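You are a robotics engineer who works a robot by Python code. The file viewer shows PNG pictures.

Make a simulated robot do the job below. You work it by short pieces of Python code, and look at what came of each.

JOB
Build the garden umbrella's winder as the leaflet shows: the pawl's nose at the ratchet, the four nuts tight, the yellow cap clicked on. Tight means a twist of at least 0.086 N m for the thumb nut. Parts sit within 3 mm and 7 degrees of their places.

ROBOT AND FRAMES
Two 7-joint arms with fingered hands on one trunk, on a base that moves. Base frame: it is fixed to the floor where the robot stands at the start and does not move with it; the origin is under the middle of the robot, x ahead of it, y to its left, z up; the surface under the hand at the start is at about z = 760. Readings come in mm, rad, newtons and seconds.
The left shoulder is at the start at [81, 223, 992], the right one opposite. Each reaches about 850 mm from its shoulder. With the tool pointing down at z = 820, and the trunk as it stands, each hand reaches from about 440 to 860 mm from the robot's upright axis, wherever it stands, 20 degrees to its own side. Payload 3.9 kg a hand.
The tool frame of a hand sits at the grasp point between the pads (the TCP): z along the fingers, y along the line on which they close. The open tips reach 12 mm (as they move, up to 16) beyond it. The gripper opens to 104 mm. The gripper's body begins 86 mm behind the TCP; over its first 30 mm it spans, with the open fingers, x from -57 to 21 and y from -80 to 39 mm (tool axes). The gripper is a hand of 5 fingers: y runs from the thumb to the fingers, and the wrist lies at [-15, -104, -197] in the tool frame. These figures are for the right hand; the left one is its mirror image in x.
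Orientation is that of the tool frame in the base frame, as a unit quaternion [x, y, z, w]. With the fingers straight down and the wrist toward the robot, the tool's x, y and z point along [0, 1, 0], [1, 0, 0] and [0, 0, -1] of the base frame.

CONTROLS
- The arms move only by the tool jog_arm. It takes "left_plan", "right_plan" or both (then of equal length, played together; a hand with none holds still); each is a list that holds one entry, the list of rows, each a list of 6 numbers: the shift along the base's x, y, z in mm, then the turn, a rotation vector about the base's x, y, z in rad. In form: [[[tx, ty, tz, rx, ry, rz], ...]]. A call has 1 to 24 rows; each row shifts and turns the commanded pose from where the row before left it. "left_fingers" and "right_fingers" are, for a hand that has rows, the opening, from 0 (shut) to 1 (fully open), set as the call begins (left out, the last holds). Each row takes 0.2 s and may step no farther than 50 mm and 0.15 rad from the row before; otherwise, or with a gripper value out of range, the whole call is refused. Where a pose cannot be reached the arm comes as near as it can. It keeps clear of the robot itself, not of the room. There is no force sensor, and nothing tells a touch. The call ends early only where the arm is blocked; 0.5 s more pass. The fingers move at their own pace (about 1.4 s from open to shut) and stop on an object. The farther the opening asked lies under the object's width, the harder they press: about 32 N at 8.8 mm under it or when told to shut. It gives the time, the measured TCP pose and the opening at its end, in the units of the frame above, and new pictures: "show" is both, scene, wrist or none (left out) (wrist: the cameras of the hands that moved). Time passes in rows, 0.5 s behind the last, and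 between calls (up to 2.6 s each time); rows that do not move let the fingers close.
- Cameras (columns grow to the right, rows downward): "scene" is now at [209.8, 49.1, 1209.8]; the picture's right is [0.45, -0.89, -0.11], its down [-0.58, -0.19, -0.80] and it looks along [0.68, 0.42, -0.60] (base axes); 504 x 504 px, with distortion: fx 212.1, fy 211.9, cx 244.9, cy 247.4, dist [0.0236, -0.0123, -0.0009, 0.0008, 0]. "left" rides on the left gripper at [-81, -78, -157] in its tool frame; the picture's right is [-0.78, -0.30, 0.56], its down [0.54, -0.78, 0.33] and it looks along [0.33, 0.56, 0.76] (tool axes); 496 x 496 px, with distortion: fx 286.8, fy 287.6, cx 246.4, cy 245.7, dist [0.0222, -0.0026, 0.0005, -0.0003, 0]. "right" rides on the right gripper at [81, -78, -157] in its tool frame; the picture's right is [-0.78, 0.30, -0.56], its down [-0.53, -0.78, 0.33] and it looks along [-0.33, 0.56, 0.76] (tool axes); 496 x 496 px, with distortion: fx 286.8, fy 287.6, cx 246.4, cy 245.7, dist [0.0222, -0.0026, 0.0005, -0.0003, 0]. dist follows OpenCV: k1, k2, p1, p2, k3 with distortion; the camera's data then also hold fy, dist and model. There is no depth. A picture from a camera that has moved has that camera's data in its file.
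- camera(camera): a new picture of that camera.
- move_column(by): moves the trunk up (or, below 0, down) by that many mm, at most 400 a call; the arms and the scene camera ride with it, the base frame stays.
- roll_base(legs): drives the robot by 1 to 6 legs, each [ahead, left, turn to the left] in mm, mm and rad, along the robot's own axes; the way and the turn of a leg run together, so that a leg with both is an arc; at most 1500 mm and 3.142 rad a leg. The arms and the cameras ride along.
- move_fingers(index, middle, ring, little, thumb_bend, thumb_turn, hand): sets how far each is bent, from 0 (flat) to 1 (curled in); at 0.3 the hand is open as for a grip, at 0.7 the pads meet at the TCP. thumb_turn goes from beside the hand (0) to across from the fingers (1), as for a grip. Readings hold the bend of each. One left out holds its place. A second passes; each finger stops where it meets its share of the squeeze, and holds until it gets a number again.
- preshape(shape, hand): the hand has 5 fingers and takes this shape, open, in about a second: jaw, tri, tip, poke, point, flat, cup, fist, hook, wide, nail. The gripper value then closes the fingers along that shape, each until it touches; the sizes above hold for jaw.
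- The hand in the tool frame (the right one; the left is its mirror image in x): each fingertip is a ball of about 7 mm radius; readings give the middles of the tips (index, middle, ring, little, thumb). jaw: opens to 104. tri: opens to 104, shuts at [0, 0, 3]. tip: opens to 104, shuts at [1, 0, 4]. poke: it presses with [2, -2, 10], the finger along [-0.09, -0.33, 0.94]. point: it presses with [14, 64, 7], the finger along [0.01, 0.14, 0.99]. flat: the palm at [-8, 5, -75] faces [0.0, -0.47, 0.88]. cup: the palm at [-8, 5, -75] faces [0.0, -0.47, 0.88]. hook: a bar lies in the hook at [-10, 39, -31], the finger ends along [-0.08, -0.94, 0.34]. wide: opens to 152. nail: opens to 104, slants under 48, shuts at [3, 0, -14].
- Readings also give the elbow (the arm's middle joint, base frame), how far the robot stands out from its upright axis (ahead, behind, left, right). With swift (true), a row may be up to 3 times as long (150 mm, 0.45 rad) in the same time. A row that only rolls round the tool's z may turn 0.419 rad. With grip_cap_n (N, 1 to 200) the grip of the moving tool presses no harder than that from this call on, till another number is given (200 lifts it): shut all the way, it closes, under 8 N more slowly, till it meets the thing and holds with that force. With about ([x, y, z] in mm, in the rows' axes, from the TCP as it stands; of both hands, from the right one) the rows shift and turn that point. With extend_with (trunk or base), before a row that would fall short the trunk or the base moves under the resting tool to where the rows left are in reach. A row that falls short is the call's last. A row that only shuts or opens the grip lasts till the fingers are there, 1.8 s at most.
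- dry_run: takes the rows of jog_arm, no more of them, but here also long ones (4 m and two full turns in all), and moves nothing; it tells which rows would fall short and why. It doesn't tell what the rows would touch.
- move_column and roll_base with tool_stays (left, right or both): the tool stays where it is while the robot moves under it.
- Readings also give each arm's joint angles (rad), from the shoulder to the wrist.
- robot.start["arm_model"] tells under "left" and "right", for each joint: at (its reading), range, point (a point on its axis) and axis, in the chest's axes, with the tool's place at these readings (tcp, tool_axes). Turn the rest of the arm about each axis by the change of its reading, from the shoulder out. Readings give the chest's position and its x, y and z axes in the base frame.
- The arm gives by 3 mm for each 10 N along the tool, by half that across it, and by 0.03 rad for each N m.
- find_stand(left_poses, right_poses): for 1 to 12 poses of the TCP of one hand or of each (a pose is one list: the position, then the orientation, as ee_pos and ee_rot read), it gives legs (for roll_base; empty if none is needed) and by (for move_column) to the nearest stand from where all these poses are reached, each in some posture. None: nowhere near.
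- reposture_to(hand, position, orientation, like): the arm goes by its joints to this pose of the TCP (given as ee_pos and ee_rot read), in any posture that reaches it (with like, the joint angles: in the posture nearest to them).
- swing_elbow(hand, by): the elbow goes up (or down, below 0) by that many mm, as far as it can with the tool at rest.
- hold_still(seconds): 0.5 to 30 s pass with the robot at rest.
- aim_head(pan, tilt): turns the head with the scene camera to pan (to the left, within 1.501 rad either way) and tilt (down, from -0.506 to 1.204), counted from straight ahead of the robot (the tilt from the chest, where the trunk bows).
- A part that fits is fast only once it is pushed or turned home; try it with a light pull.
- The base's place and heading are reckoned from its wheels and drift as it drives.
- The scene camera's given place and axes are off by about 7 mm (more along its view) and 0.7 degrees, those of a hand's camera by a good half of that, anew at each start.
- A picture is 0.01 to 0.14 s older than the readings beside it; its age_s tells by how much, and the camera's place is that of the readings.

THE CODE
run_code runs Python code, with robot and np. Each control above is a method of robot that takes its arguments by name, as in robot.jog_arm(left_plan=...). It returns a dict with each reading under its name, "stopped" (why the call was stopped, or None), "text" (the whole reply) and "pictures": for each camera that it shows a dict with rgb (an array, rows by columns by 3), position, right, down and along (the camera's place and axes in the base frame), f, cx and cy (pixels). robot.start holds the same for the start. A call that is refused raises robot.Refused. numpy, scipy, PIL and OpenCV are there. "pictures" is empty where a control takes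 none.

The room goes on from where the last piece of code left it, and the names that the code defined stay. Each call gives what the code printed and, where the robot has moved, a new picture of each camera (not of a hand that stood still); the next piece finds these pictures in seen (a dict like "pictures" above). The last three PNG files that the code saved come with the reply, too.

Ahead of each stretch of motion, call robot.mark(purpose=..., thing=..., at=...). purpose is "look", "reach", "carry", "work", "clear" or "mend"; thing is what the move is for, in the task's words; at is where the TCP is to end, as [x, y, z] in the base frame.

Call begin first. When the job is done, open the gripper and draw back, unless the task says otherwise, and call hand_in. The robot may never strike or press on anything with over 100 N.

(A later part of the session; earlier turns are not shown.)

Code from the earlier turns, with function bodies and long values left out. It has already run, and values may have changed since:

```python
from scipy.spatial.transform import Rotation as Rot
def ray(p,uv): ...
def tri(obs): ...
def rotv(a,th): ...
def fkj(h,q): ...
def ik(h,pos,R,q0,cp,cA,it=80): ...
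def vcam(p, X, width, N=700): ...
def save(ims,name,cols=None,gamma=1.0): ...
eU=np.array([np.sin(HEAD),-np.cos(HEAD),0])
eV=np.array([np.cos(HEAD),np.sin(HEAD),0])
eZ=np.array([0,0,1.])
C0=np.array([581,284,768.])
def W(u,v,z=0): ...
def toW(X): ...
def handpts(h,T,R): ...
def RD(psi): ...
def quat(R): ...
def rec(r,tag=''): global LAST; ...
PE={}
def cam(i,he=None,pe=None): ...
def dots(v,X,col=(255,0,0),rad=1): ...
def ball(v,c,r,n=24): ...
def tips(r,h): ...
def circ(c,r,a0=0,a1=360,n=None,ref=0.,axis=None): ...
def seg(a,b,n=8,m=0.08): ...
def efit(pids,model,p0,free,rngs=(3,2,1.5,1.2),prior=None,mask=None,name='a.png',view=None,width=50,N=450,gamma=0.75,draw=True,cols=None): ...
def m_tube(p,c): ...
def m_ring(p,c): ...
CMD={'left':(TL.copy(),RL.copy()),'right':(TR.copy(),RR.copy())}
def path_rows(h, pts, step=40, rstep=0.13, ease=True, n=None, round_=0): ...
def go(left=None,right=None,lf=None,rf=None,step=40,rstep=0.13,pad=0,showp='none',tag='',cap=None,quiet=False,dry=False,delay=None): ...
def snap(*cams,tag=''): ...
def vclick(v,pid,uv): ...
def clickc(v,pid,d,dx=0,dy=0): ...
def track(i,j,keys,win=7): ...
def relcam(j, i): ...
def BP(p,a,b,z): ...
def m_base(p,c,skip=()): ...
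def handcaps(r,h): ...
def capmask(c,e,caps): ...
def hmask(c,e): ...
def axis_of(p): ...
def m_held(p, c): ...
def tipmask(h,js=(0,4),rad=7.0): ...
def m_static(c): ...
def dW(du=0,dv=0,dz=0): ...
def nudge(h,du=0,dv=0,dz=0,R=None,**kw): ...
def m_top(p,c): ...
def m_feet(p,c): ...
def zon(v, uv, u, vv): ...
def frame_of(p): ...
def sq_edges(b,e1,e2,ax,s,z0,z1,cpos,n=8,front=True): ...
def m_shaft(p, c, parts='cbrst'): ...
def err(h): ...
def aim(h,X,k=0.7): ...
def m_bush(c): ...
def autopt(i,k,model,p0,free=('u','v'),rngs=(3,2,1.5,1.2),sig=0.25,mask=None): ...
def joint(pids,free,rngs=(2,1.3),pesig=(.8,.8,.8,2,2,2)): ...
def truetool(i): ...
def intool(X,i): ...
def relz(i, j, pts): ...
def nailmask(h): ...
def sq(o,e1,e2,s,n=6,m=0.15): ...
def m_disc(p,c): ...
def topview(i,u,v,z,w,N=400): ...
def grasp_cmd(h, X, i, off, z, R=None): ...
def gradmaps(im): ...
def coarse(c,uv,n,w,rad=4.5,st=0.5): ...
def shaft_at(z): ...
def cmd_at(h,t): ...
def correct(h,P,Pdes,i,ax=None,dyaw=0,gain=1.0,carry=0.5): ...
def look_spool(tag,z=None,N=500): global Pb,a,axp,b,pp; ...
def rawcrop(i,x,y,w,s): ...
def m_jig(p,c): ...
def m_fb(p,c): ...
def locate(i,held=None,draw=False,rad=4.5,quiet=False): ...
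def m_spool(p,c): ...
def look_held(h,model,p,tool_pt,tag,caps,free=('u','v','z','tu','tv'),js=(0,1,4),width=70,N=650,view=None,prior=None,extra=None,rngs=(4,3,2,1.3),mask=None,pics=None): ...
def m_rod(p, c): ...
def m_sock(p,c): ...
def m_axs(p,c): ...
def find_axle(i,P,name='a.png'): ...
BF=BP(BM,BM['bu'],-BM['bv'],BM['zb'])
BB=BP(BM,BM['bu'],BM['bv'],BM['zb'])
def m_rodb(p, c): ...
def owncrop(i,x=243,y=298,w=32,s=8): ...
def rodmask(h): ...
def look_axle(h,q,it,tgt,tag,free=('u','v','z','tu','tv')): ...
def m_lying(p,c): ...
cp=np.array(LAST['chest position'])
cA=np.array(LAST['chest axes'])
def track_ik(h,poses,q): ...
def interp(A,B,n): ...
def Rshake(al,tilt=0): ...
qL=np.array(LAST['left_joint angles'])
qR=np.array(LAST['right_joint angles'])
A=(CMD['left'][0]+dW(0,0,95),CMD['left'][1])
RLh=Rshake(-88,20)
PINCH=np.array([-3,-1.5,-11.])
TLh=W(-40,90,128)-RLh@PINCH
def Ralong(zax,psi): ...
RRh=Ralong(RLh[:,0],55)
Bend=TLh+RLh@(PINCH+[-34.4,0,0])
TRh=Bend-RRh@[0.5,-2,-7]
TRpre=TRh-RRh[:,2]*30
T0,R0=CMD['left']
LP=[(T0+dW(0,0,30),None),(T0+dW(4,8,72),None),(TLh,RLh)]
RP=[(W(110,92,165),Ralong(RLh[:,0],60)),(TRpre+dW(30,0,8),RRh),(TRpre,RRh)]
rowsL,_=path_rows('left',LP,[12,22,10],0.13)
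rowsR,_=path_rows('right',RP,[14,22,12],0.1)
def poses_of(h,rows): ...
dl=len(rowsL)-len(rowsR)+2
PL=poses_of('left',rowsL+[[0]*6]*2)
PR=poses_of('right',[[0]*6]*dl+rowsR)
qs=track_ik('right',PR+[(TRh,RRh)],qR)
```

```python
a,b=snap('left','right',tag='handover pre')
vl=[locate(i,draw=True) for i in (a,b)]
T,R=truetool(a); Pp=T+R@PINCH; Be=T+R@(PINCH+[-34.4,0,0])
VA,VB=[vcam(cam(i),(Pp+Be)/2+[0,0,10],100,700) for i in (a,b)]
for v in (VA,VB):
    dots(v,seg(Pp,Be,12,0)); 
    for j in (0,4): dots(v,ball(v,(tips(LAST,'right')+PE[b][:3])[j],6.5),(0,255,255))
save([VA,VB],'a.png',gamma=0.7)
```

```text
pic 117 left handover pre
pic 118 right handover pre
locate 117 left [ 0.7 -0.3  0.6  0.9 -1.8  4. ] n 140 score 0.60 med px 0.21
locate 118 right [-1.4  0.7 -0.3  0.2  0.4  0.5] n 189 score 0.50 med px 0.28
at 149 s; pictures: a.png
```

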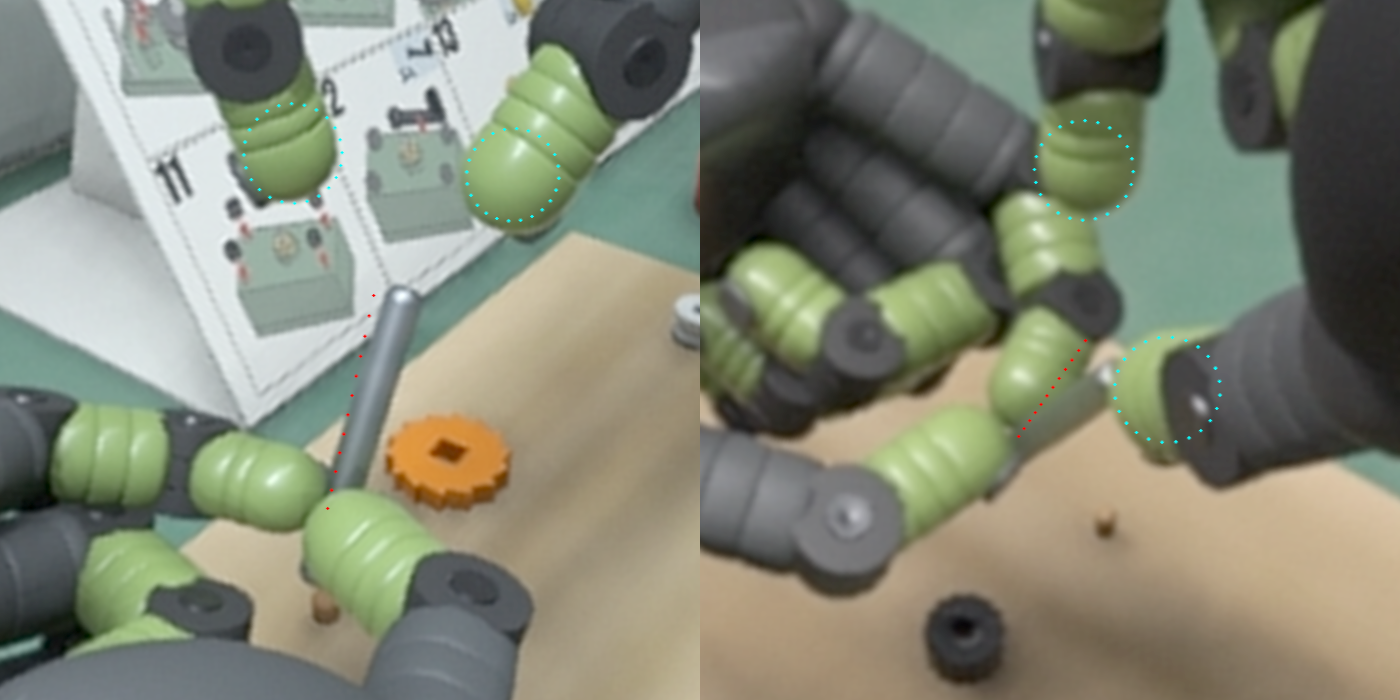

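```python
Bt,res=tri([(VA,(403,297)),(VB,(408,372))]); print(toW(Bt).round(1),res)
n1=np.cross(ray(VA,(403,297))[0],ray(VA,(346,490))[0]); n2=np.cross(ray(VB,(408,372))[0],ray(VB,(318,455))[0]); d=np.cross(n1,n2); d/=np.linalg.norm(d)*np.sign(d[2])
dw=toW(C0+d); X=toW(Bt)
pr_,vs=efit([a,b],m_rod,dict(u=X[0],v=X[1],z=X[2],r=2.9,l=27,tu=np.degrees(np.arctan(dw[0]/dw[2])),tv=np.degrees(np.arctan(dw[1]/dw[2]))),['u','v','z','tu','tv'],rngs=(1.5,1.2,1),width=60,N=600,prior=dict(u=(X[0],.5),v=(X[1],.5),z=(X[2],.5)))
Bt=W(pr_['u'],pr_['v'],pr_['z']); axr=axis_of(pr_)
print('in left tool',intool(Bt,a).round(1),(axr@truetool(a)[1]).round(3),'in right tool',intool(Bt,b).round(1),(axr@truetool(b)[1]).round(3))
```

```text
[-23.   89.9 159.2] [array([-0.9, -0.9]), array([-0.5,  1.2])]
u=-22.13(0.20) v=89.88(0.18) z=159.37(0.17) tu=26.44(0.97) tv=-1.04(0.74) | med res px 0.14
in left tool [-37.6  -3.3  -5. ] [-0.993 -0.035  0.113] in right tool [-2.8 -6.8 22.8] [-0.046 -0.105 -0.993]
at 149 s; pictures: a.png
```

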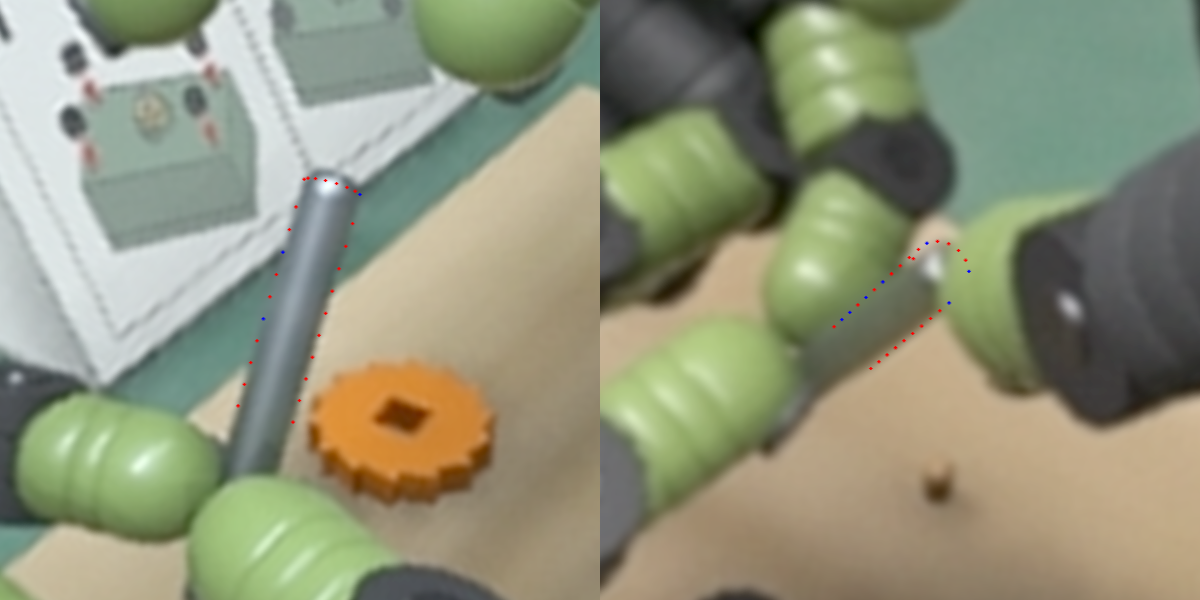

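```python
Tt,Rt=truetool(b); dR=Rot.align_vectors([-axr],[Rt[:,2]])[0].as_matrix(); Rn=dR@CMD['right'][1]
Tn=Bt-Rn@[0.5,-2,-6.5]+0.5*(CMD['right'][0]-Tt)
go(right=[(Tn-Rn[:,2]*18,Rn),(Tn,Rn)],step=[6,6],rstep=0.05,pad=1)
a,b=snap('left','right',tag='handover at')
for i in (a,b): locate(i)
VA,VB=[vcam(cam(i),Bt-axr*10,60,700) for i in (a,b)]
for v in (VA,VB):
    dots(v,np.vstack(m_rod(pr_,v)))
    T,R=truetool(b)
    for c_,r_ in (([1.0,15.5,3.8],6.5),([0,-17.3,2.6],7.5)): dots(v,ball(v,T+R@c_,r_),(0,255,255))
save([VA,VB],'a.png',gamma=0.7); print(intool(Bt,b).round(1))
```

```text
right t 150.6 W [-25.4  91.1 154.1] psi 50.3 tilt 26.1 w 19.7 q [1.663, 0.328, -1.005, 1.161, 1.632, -1.0, -0.166] stopped None
   err(meas-cmd) uvz [ 1.1 -0.6  0.4] rot mrad [-5.  0.  4.] tips [[1.1, 15.3, 4.3], [-9.3, -3.7, -47.3], [0.2, -17.4, 2.8]]
pic 119 left handover at
pic 120 right handover at
locate 119 left [ 0.6 -0.3  0.5  0.8 -2.3  3.8] n 140 score 0.60 med px 0.19
locate 120 right [-1.3  0.6  0.5  0.4 -0.5  0.5] n 169 score 0.45 med px 0.35
[-0.9 -1.3 -6. ]
at 151 s; pictures: scene, right, a.png
```

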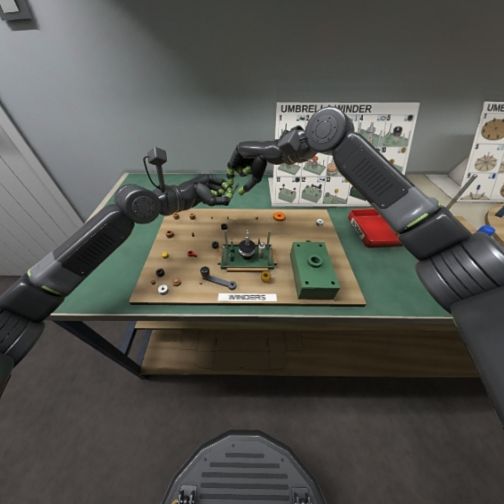

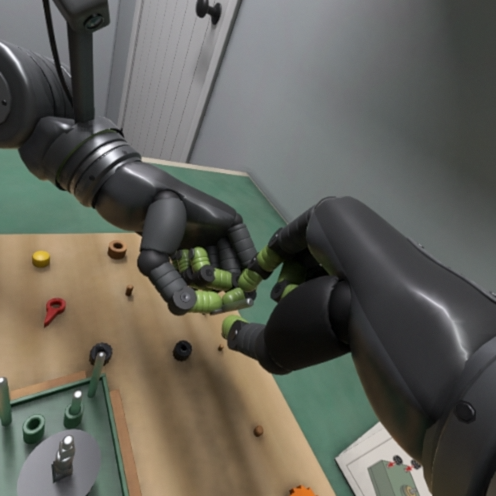

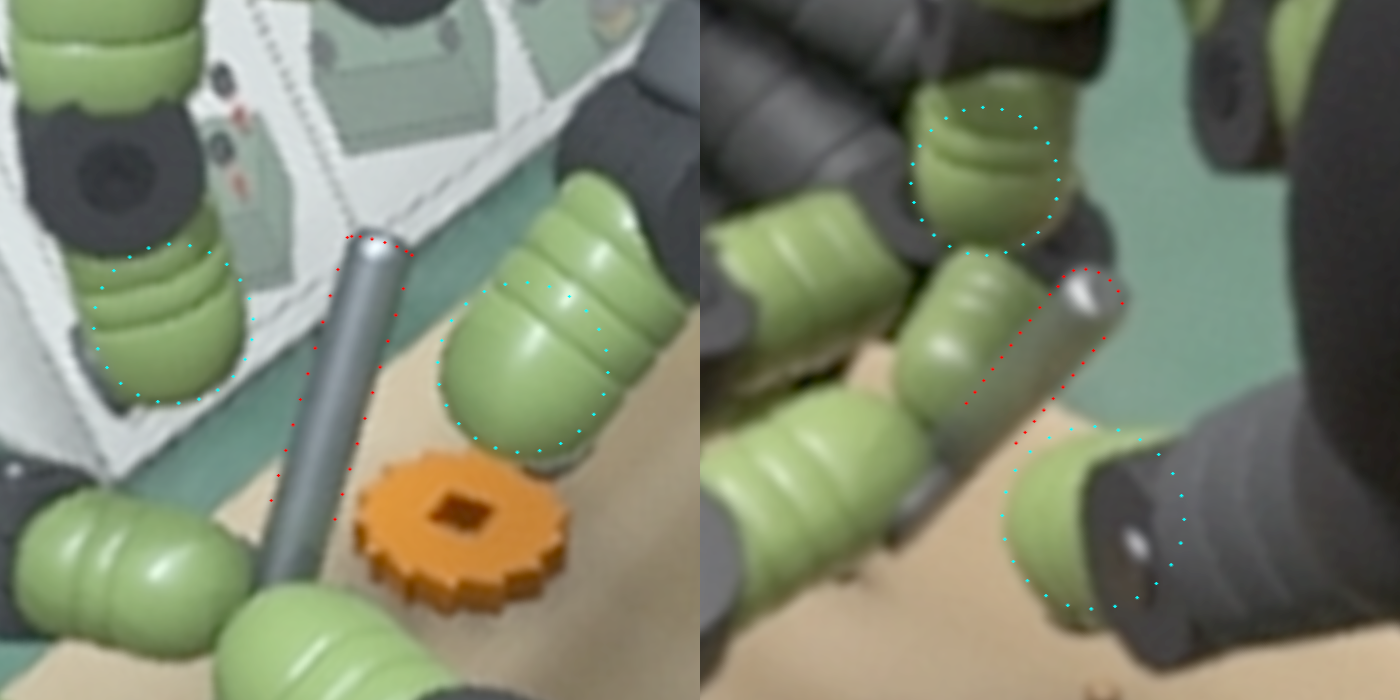

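```python
R=CMD['right'][1]
go(right=[(CMD['right'][0]+R@[-1.3,0.3,0],None)],pad=1)
a,b=snap('left','right',tag='handover centred')
for i in (a,b): locate(i)
pr_,vs=efit([a,b],m_rod,pr_,['u','v','z'],rngs=(1.5,1.2,1),draw=False,prior=dict(z=(pr_['z'],.3)))
Bt=W(pr_['u'],pr_['v'],pr_['z']); it=intool(Bt-axis_of(pr_)*9.5,b); print('rod at the tips',it.round(1))
VA,VB=[vcam(cam(i),Bt-axr*10,60,500) for i in (a,b)]
for v in (VA,VB):
    dots(v,np.vstack(m_rod(pr_,v))); T,R=truetool(b)
    for c_,r_ in (([1.0,15.5,3.8],6.5),([0,-17.3,2.6],7.5)): dots(v,ball(v,T+R@c_,r_),(0,255,255))
ims=[VA,VB]
if abs(it[0]-0.5)<0.7:
    go(right=[],rf=0,cap=4,pad=1)
    a,b=snap('left','right',tag='handover both')
    for i in (a,b): locate(i)
    ims+=[vcam(cam(i),Bt-axr*10,60,500) for i in (a,b)]
save(ims,'a.png',cols=2,gamma=0.7)
```

```text
right t 151.0 W [-24.5  92.1 152.9] psi 50.4 tilt 26.1 w 19.7 q [1.663, 0.326, -1.005, 1.152, 1.635, -1.002, -0.173] stopped None
   err(meas-cmd) uvz [ 1.5 -0.9 -0.6] rot mrad [-5. -0.  6.] tips [[1.1, 15.3, 4.3], [-9.3, -3.7, -47.3], [0.2, -17.4, 2.8]]
pic 121 left handover centred
pic 122 right handover centred
locate 121 left [ 0.7 -0.3  0.6  0.8 -2.2  4.1] n 140 score 0.60 med px 0.18
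locate 122 right [-0.9  1.2  0.8  0.9  0.3 -0.8] n 167 score 0.47 med px 0.27
u=-21.92(0.09) v=89.96(0.07) z=159.11(0.12) | med res px 0.15
rod at the tips [ 0.4 -1.6  2.9]
right t 152.4 W [-24.5  92.2 152.9] psi 50.4 tilt 26.1 w 3.2 q [1.663, 0.326, -1.005, 1.152, 1.635, -1.002, -0.173] stopped None
   err(meas-cmd) uvz [ 1.5 -0.8 -0.6] rot mrad [-5. -0.  6.] tips [[1.7, 7.4, 3.7], [-8.4, -3.7, -50.6], [0.7, -9.1, 2.5]]
pic 123 left handover both
pic 124 right handover both
locate 123 left [ 0.6 -0.3  0.7  0.8 -1.9  4.4] n 140 score 0.60 med px 0.18
locate 124 right [-0.9  1.2  0.9  0.7  0.6 -0.6] n 167 score 0.46 med px 0.28
at 152 s; pictures: scene, right, a.png
```

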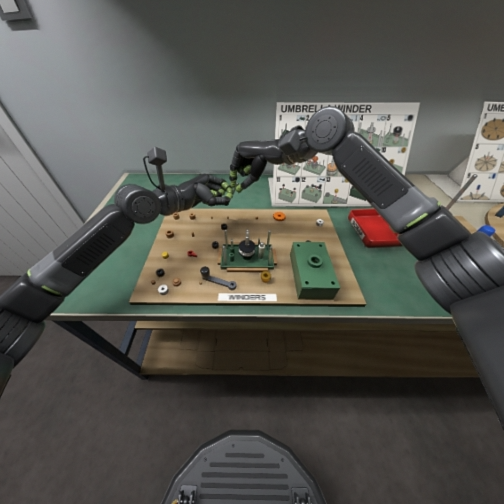

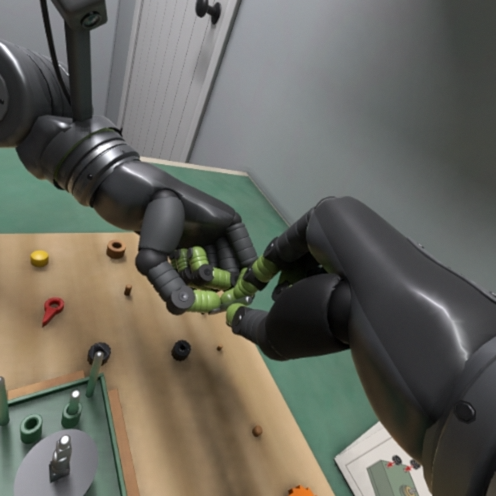

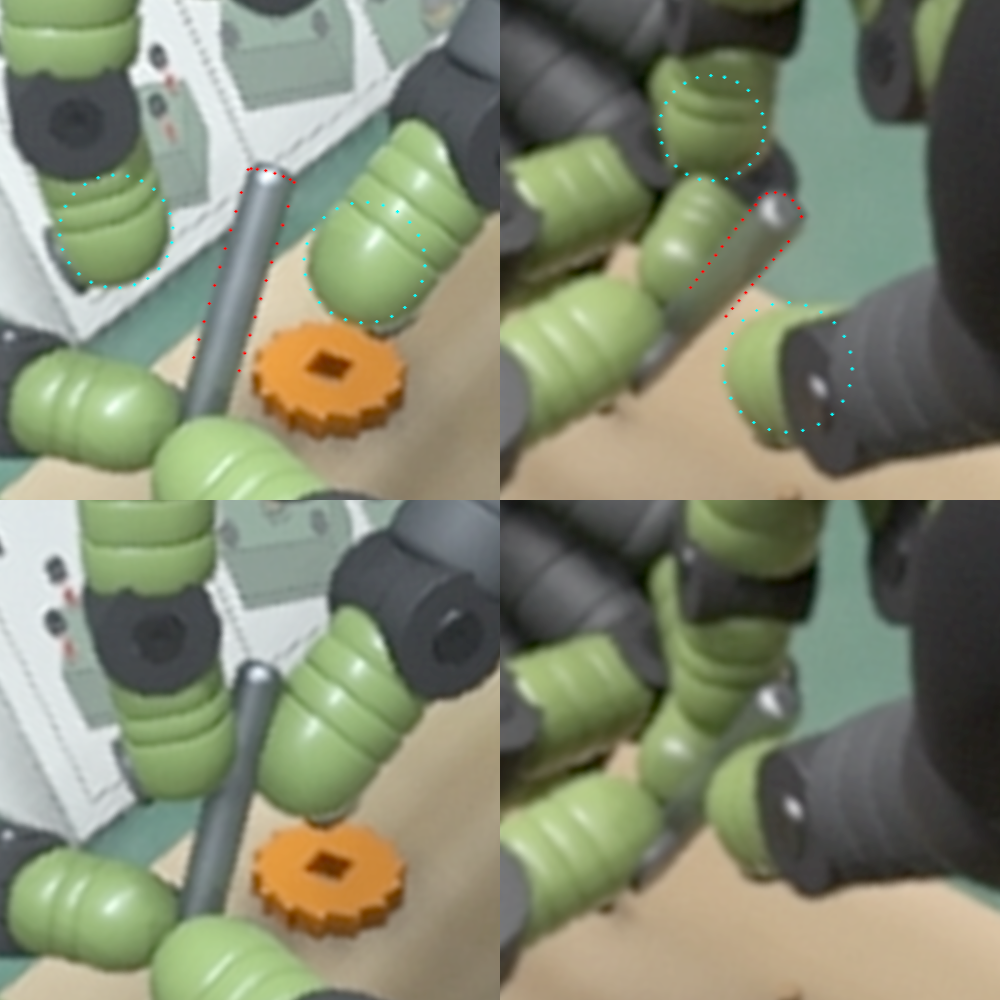

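```python
r=rec(robot.hold_still(seconds=0.5)); print(r['right_gripper_width'],[r['right_fingertips'][j] for j in (0,4)])
a0,b0=snap('left','right',tag='handover both, rest')
if 0.1<r['right_gripper_width']<6:
    go(left=[],lf=0.2,pad=1)
a,b=snap('left','right',tag='handover done'); print(LAST['right_gripper_width'],[LAST['right_fingertips'][j] for j in (0,4)])
for i in (a,b,a0,b0): locate(i,quiet=True)
save([vcam(cam(i),Bt-axr*20,75,500) for i in (a0,b0,a,b)],'a.png',cols=2,gamma=0.7)
```

```text
2.5 [[1.7, 7.4, 3.7], [0.7, -9.1, 2.5]]
pic 125 left handover both, rest
pic 126 right handover both, rest
left t 154.4 W [-30.6  92.3 121.4] psi 1.9 tilt 70.1 w 20.4 q [1.297, 0.59, -0.88, 1.52, 1.365, -0.616, 1.091] stopped None
   err(meas-cmd) uvz [ 0.1  0.5 -0. ] rot mrad [-3.  4. -1.] tips [[-3.1, 18.1, -13.2], [8.1, -4.8, -46.8], [-1.9, -17.9, -14.5]]
pic 127 left handover done
pic 128 right handover done
2.6 [[1.7, 7.4, 3.7], [0.7, -9.1, 2.5]]
at 154 s; pictures: scene, left, a.png
```

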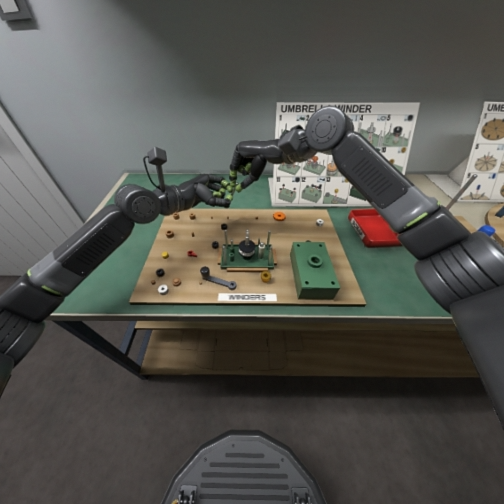

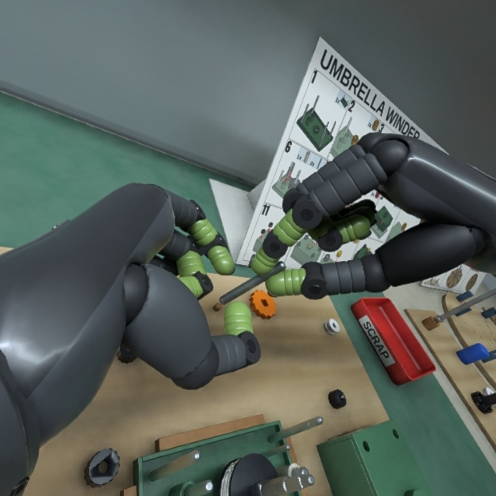

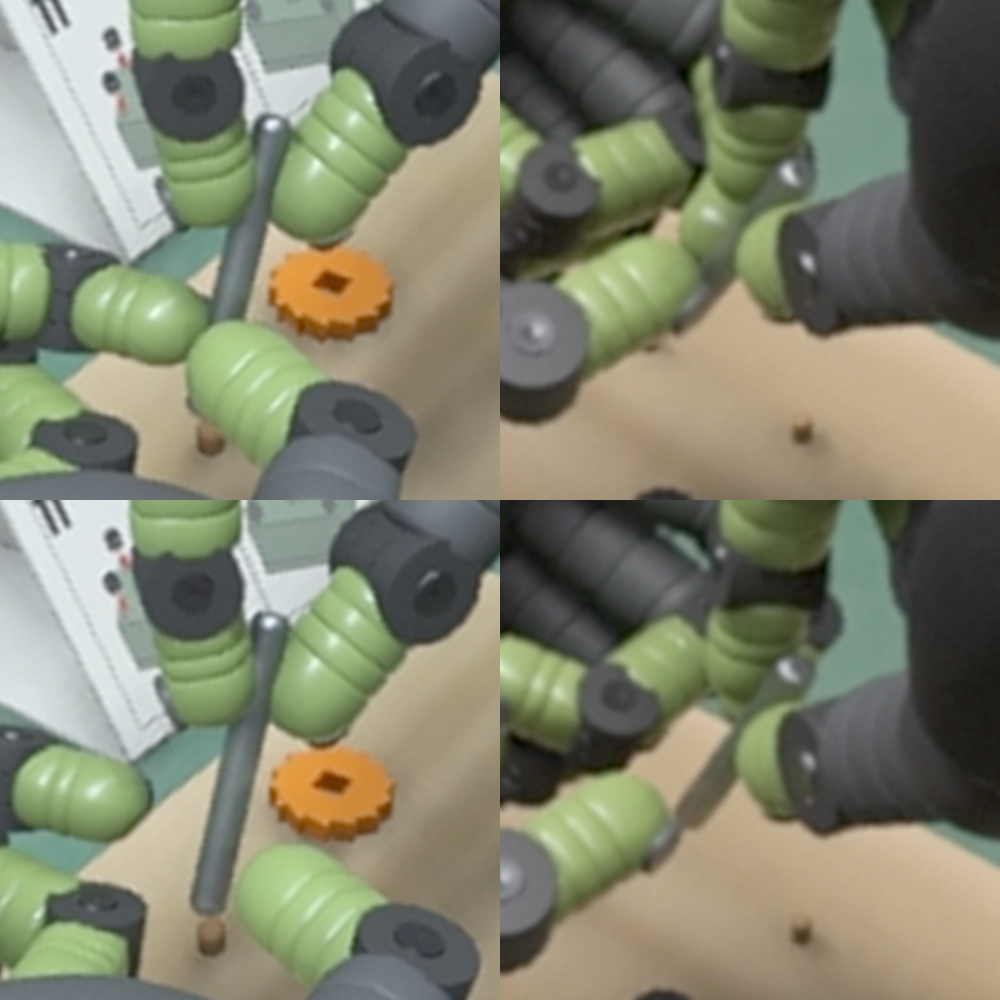

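```python
robot.mark(purpose='carry',thing='the first axle',at=W(-37,-22,62).round().tolist())
T0,R0=CMD['left']; TL2=W(-145,60,92)
LP=[(T0-R0[:,2]*16,None),(T0-R0[:,2]*48,None),(TL2,RD(-65))]
T1,R1=CMD['right']; Rn=RD(55); Tn=BF+dW(0,0,49)-Rn@[0.5,-1.5,0]
RP=[(W(-25,50,142),Ralong(axis_of(dict(tu=12))*-1,55)),(Tn+dW(0,4,50),Rn),(Tn+dW(0,0,28),Rn),(Tn,Rn)]
go(left=LP,right=RP,step={'left':[8,16,14],'right':[14,22,12,9]},rstep=0.13,delay={'right':5},pad=1)
ita=np.array([0.5,-1.5,41.])
a,b=snap('left','right',tag='axle 1 over boss')
AXC=[([0,-2,-7],[0,-2,41],5)]
for i in (a,b): locate(i,('right',AXC))
T,R=truetool(b); X=toW(T+R@ita)
VA,VB=[vcam(cam(i),BF+dW(0,0,28),80,700) for i in (a,b)]
for v in (VA,VB): dots(v,np.vstack(m_rodb(dict(u=X[0],v=X[1],z=X[2],r=2.9,len=47.4),v)))
save([VA,VB],'a.png',gamma=0.7)
```

```text
left t 158.6 W [-142.    61.3   92.5] psi -65.1 tilt 0.1 w 20.5 q [1.634, 0.552, -0.979, 1.234, 1.569, -1.412, -0.531] stopped None
   err(meas-cmd) uvz [3.  1.3 0.5] rot mrad [-1.  2. -2.] tips [[-3.1, 18.1, -13.2], [8.1, -4.8, -46.8], [-1.9, -17.9, -14.5]]
right t 158.6 W [-38.2 -20.9  79.5] psi 54.9 tilt 0.2 w 0.0 q [1.724, 0.367, -1.272, 1.611, 1.319, -1.21, 0.265] stopped None
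   err(meas-cmd) uvz [-0.4  0.4  0.7] rot mrad [-1. -4. -2.] tips [[2.3, 6.6, 3.6], [-8.0, -3.2, -55.5], [0.7, -9.1, 2.5]]
pic 129 left axle 1 over boss
pic 130 right axle 1 over boss
locate 129 left [-0.1  0.8  0.5  1.  -0.2 -1.8] n 248 score 0.53 med px 0.22
locate 130 right [-1.8 -0.8 -1.   0.5  1.5  0.2] n 249 score 0.49 med px 0.26
at 159 s; pictures: scene, right, left, a.png
```

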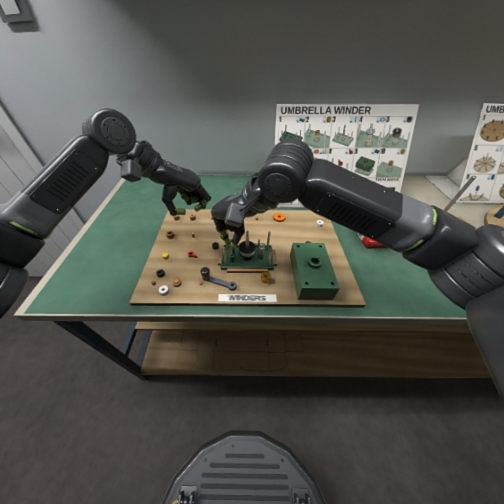

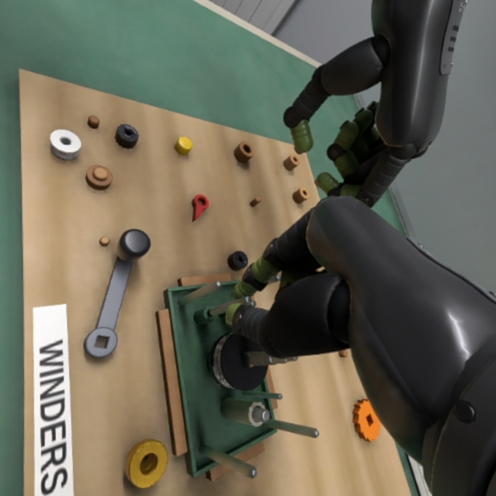

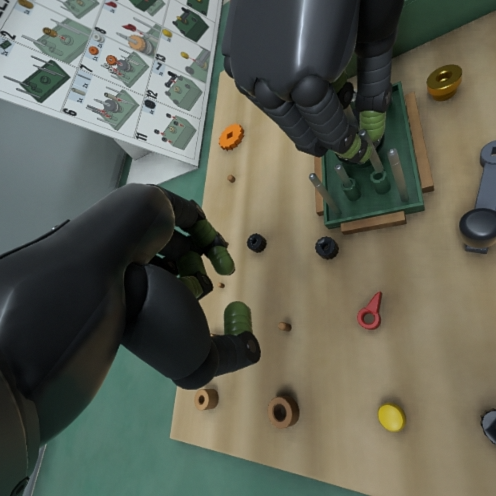

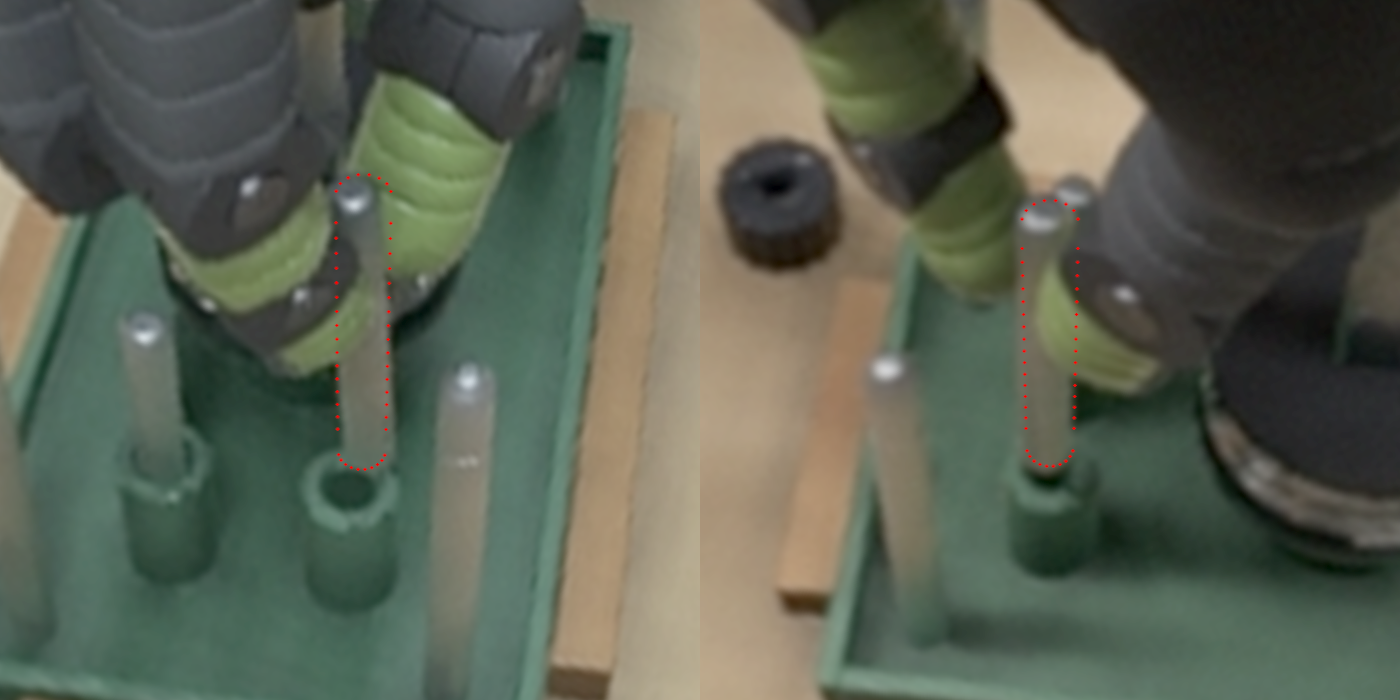

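```python
qa,vs=efit([a,b],m_rodb,dict(u=X[0]-0.2,v=X[1]-0.9,z=X[2]-0.3,r=2.85,len=47.4,tu=-1,tv=2.5),['u','v','z','tu','tv'],mask=rodmask('right'),rngs=(2,1.5,1.2),width=60,N=700,view=BF+dW(0,0,22),name=None,gamma=0.6,prior=dict(z=(X[2],1)))
for v in vs: dots(v,circ(BF,3.4),(0,255,255))
save(vs,'a.png'); print(toW(BF).round(2)); ita=intool(W(qa['u'],qa['v'],qa['z']),b); print(ita.round(1),toW(C0+truetool(b)[0]-CMD['right'][0]).round(1))
```

```text
u=-37.26(0.13) v=-25.12(0.11) z=37.81(0.17) tu=-0.12(0.26) tv=2.28(0.22) | med res px 0.18
[-36.86 -22.54  29.81]
[ 1.8 -1.7 40.7] [ 0.2 -1.5 -0.3]
at 159 s; pictures: a.png
```

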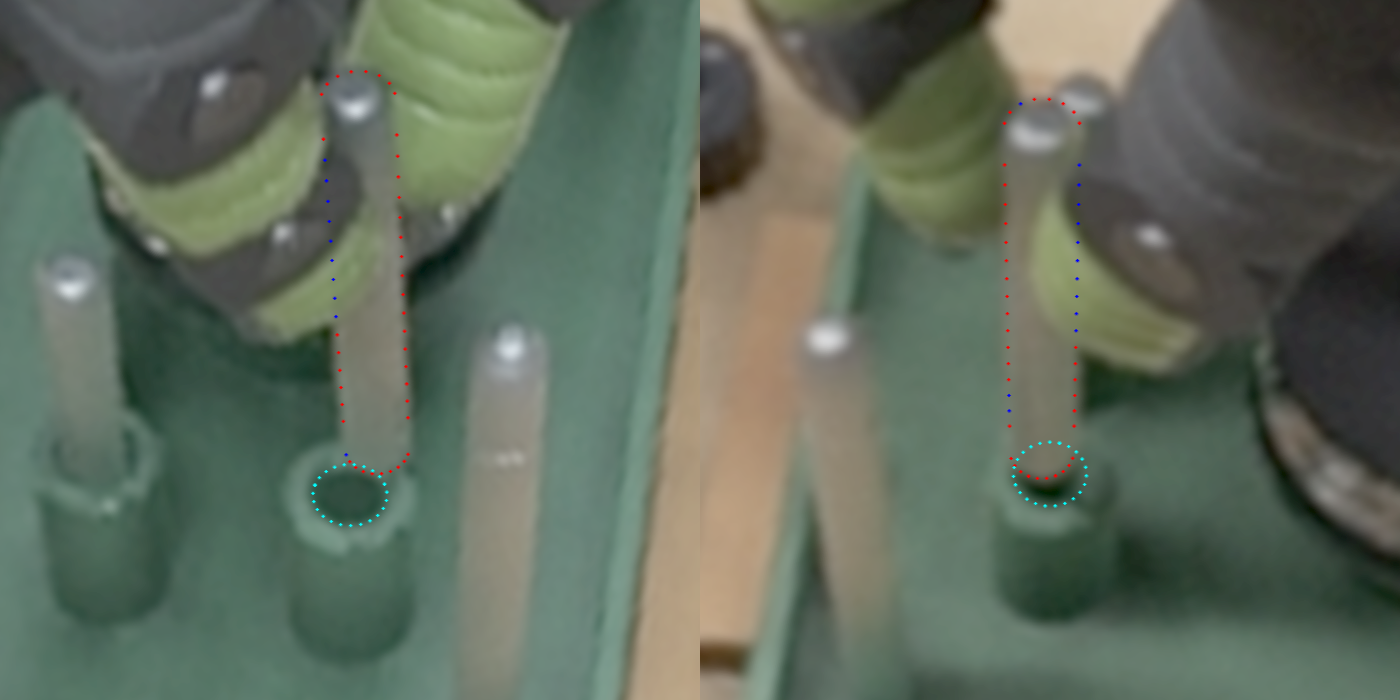

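```python
go(right=[correct('right',W(qa['u'],qa['v'],qa['z']),BF+dW(-0.2,0,2.2),b,axis_of(qa),carry=0.4)],step=2.5,rstep=0.03,pad=1)
qa,own=look_axle('right',dict(qa,tu=0,tv=0),ita,BF,'axle 1 at bore')
```

```text
right t 159.5 W [-36.6 -22.6  73.1] psi 54.9 tilt 2.1 w 0.0 q [1.712, 0.38, -1.283, 1.648, 1.271, -1.189, 0.284] stopped None
   err(meas-cmd) uvz [ 0.8 -1.4  0.2] rot mrad [-2.  3. -2.] tips [[2.3, 6.6, 3.6], [-8.0, -3.2, -55.5], [0.7, -9.1, 2.5]]
pic 131 left axle 1 at bore
pic 132 right axle 1 at bore
locate 131 left [-0.3  0.9  0.6  0.5 -0.1 -0.3] n 233 score 0.57 med px 0.20
locate 132 right [-0.5  0.1 -0.1 -0.6  0.6  1.4] n 238 score 0.56 med px 0.22
u=-36.14(0.13) v=-23.78(0.10) z=32.07(0.18) tu=-0.41(0.24) tv=-0.45(0.28) | med res px 0.18
guess [-36.4  -24.08  32.24] target [-36.86 -22.54  29.81] true-cmd [ 0.7 -1.9  0.1]
at 160 s; pictures: scene, right, a.png
```

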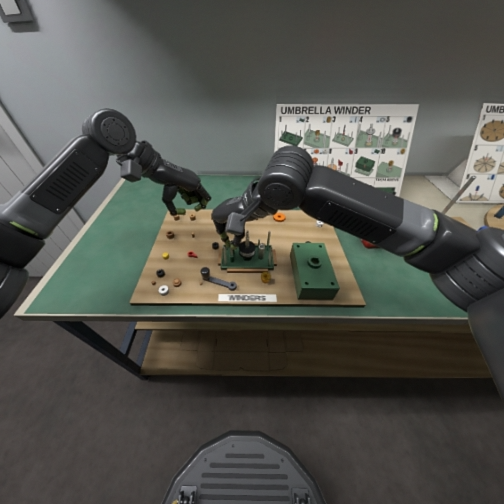

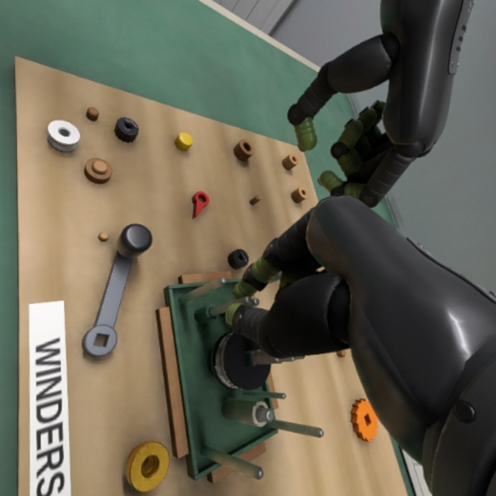

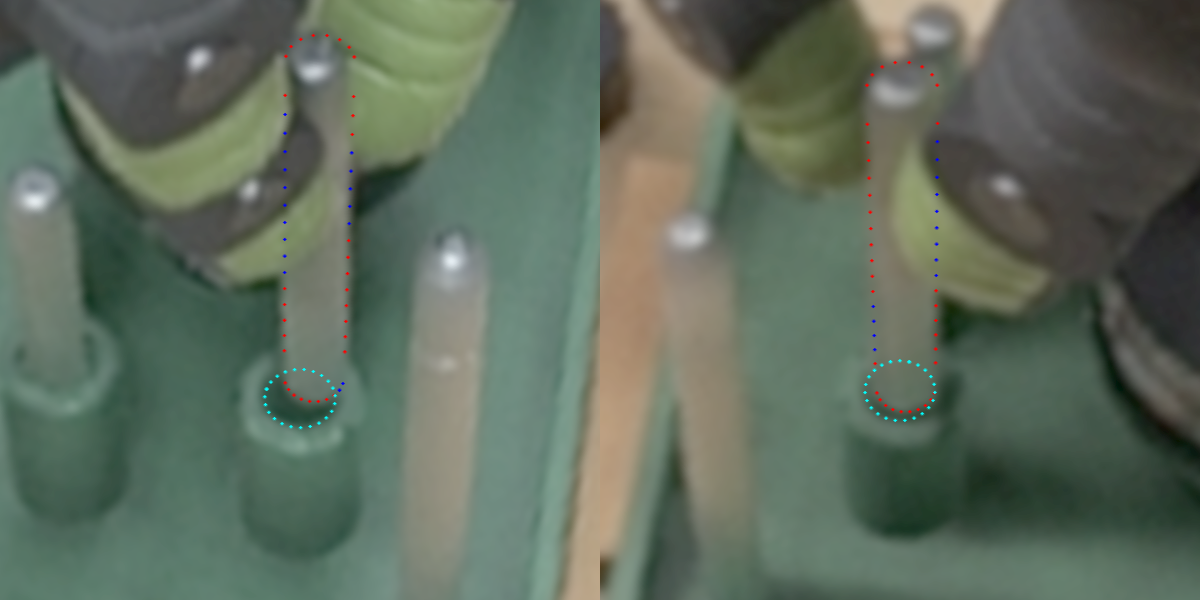

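```python
import inspect
r=nudge('right',-0.65,1.25,-0.8,pad=1)
qa,own=look_axle('right',qa,ita,BF,'ax1c')
```

```text
right t 160.2 W [-38.4 -20.4  73.5] psi 54.9 tilt 2.2 w 0.0 q [1.712, 0.374, -1.285, 1.637, 1.271, -1.187, 0.281] stopped None
   err(meas-cmd) uvz [-0.4 -0.5  1.4] rot mrad [-4.  1. -2.] tips [[2.3, 6.6, 3.6], [-8.0, -3.2, -55.5], [0.7, -9.1, 2.5]]
pic 133 left ax1c
pic 134 right ax1c
locate 133 left [-0.2  0.9  0.5  0.2  0.3 -0.4] n 221 score 0.52 med px 0.22
locate 134 right [-0.9 -0.1 -1.2 -0.2  0.4  0.6] n 242 score 0.53 med px 0.23
u=-37.86(0.10) v=-22.38(0.09) z=31.79(0.12) tu=-0.44(0.21) tv=0.34(0.20) | med res px 0.11
guess [-38.04 -22.23  31.58] target [-36.86 -22.54  29.81] true-cmd [-0.4 -1.4  0.2]
at 160 s; pictures: scene, a.png
```

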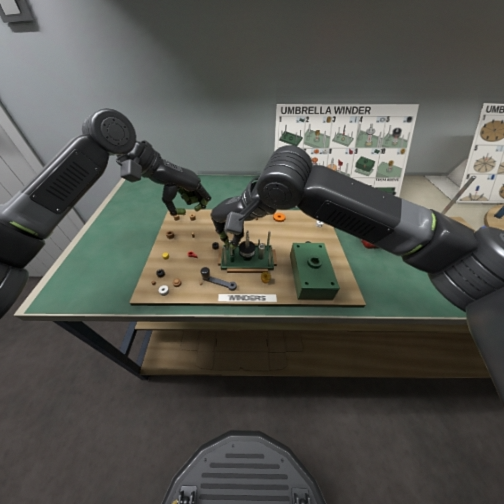

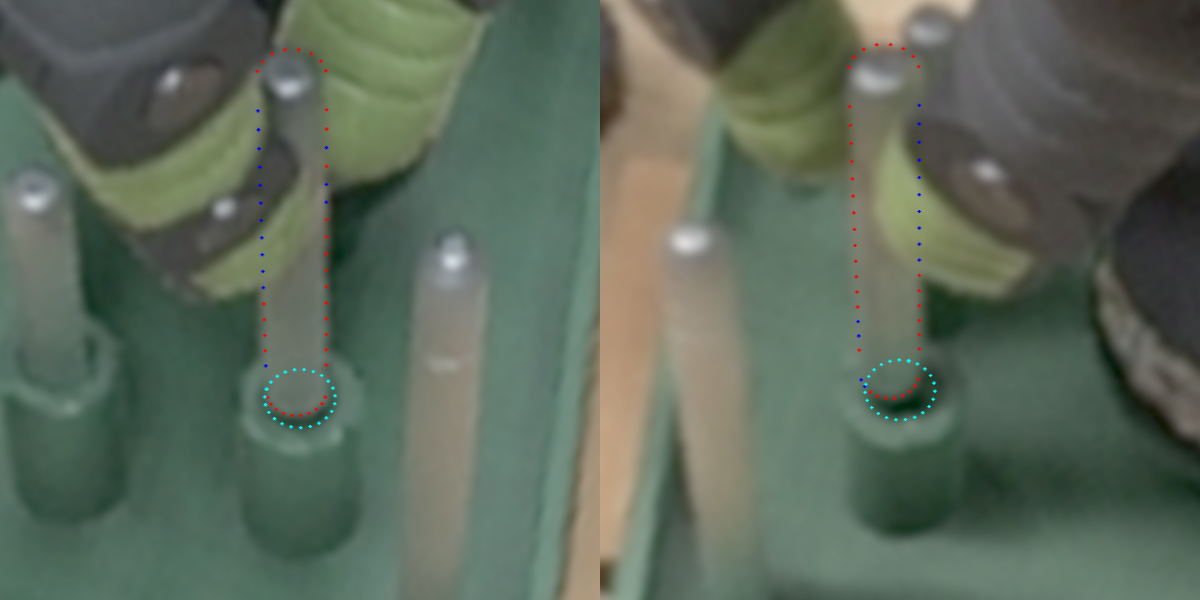

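```python
r=nudge('right',0.8,-0.1,-1.5,pad=1)
qa,own=look_axle('right',qa,ita,BF,'ax1d')
```

```text
right t 160.9 W [-37.8 -20.8  71.4] psi 54.9 tilt 2.2 w 0.0 q [1.709, 0.377, -1.285, 1.641, 1.267, -1.185, 0.281] stopped None
   err(meas-cmd) uvz [-0.5 -0.8  0.8] rot mrad [-2.  1. -2.] tips [[2.3, 6.6, 3.6], [-8.0, -3.2, -55.5], [0.7, -9.1, 2.5]]
pic 135 left ax1d
pic 136 right ax1d
locate 135 left [-0.2  0.8  0.5  0.1  0.2 -0.6] n 217 score 0.54 med px 0.19
locate 136 right [-0.6 -0.1 -0.6 -0.5  0.9  1.2] n 236 score 0.54 med px 0.22
u=-37.14(0.11) v=-22.35(0.09) z=30.34(0.13) tu=-0.38(0.23) tv=0.12(0.20) | med res px 0.11
guess [-37.4  -22.35  30.01] target [-36.86 -22.54  29.81] true-cmd [-0.5 -1.4  0.2]
at 161 s; pictures: scene, a.png
```

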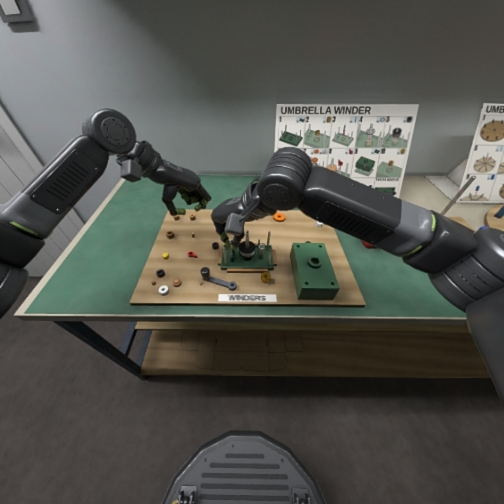

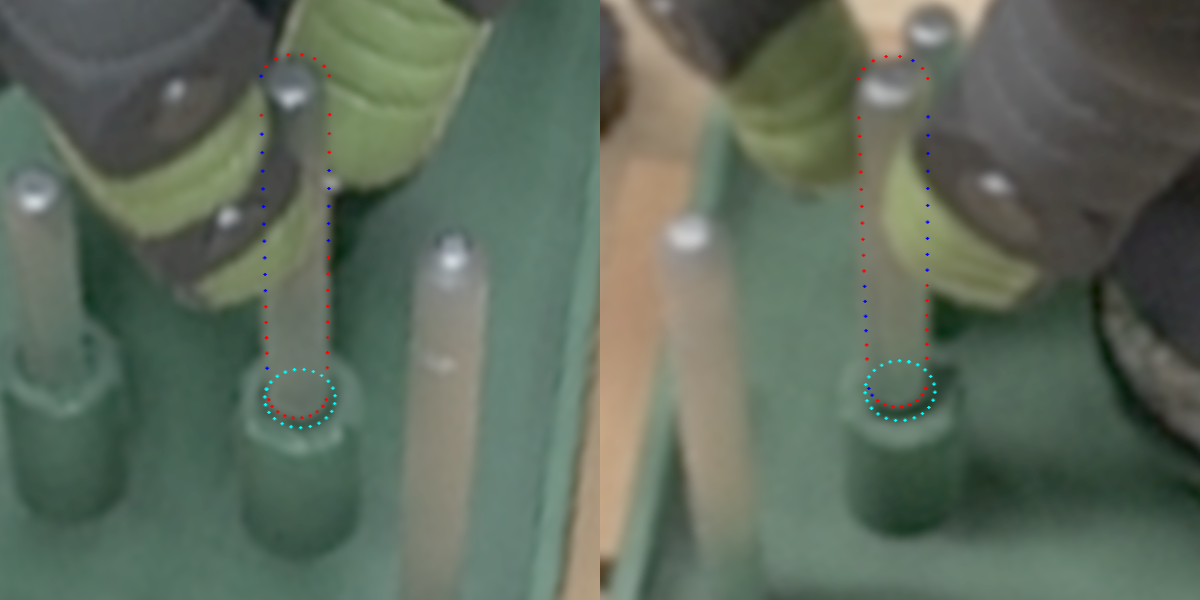

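```python
robot.mark(purpose='work',thing='the first axle',at=list((CMD['right'][0]+dW(0.2,-0.1,-9)).round()))
r=nudge('right',0.2,-0.1,-9,step=3)
qa,own=look_axle('right',qa,ita,BF,'ax1e',free=('u','v','tu','tv'))
```

```text
right t 162.2 W [-36.7 -20.4  64.2] psi 54.9 tilt 2.2 w 0.6 q [1.695, 0.38, -1.29, 1.644, 1.255, -1.175, 0.279] stopped None
   err(meas-cmd) uvz [ 0.4 -0.2  2.6] rot mrad [-4.  1. -2.] tips [[2.3, 6.6, 3.6], [-8.0, -3.2, -55.5], [0.8, -8.6, 3.2]]
pic 137 left ax1e
pic 138 right ax1e
locate 137 left [-0.2  0.9  0.5  0.   0.  -1. ] n 193 score 0.61 med px 0.18
locate 138 right [-0.8  0.1 -1.3  0.3  0.6  1.2] n 226 score 0.52 med px 0.23
u=-36.18(0.12) v=-22.63(0.11) tu=-1.10(0.24) tv=0.21(0.24) | med res px 0.15
guess [-36.48 -22.07  22.13] target [-36.86 -22.54  29.81] true-cmd [ 0.2 -1.   1.3]
at 162 s; pictures: scene, right, a.png
```

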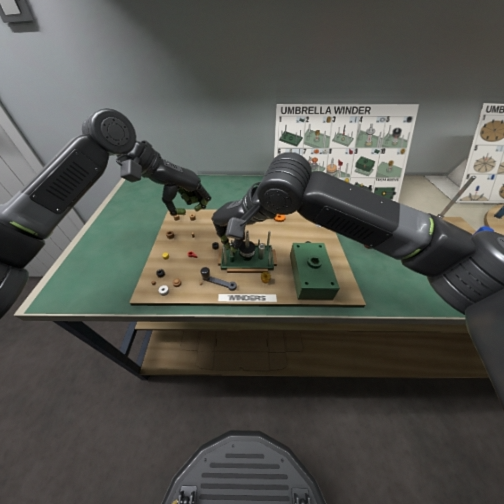

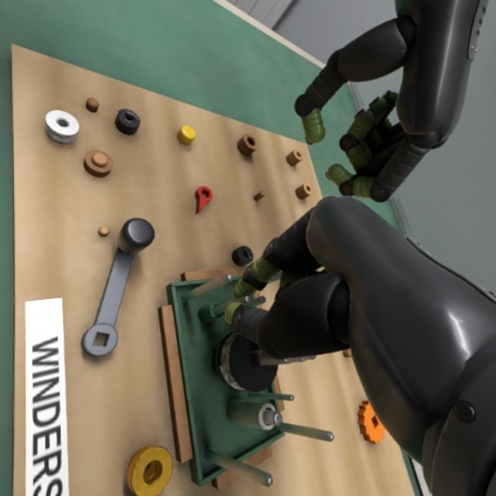

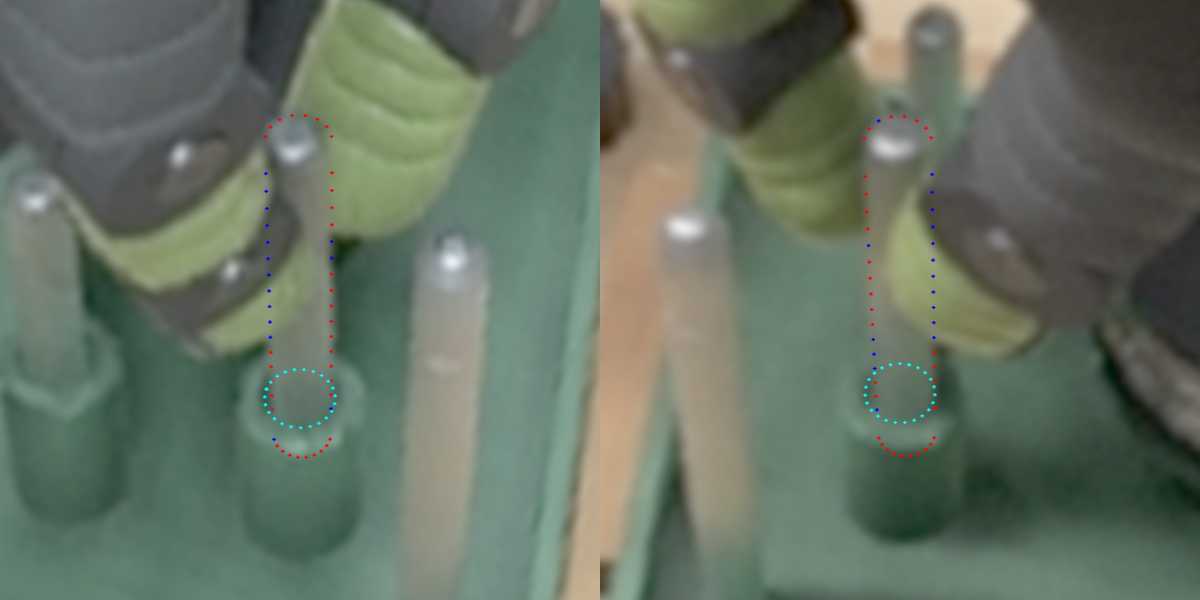

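```python
robot.mark(purpose='clear',thing='the first axle',at=list((CMD['right'][0]+dW(0,0,55)).round()))
r=go(right=[],rf=0.13,pad=2)
a,b=snap('left','right',tag='ax1rel')
vs=[]
for i in (a,b):
    locate(i); v=vcam(cam(i),BF+dW(0,0,16),70,600); v['rgb']=(255*(v['rgb']/255.)**.6).astype(np.uint8)
    dots(v,circ(BF+dW(0,0,26.7),2.95),(255,0,0)); dots(v,circ(BB+dW(0,0,26.7),2.95),(255,0,0)); vs.append(v)
save(vs,'a.png')
```

```text
right t 164.0 W [-36.6 -20.3  64.1] psi 54.9 tilt 2.2 w 12.9 q [1.695, 0.38, -1.29, 1.644, 1.255, -1.175, 0.279] stopped None
   err(meas-cmd) uvz [ 0.5 -0.1  2.5] rot mrad [-4.  1. -2.] tips [[0.9, 14.0, 3.6], [-9.1, -4.0, -49.6], [0.8, -14.3, 3.2]]
pic 139 left ax1rel
pic 140 right ax1rel
locate 139 left [-0.2  0.8  0.6  0.5  0.1 -1.1] n 200 score 0.52 med px 0.20
locate 140 right [-0.7  0.1 -1.4 -0.1  0.4  0.7] n 271 score 0.45 med px 0.25
at 164 s; pictures: scene, right, a.png
```

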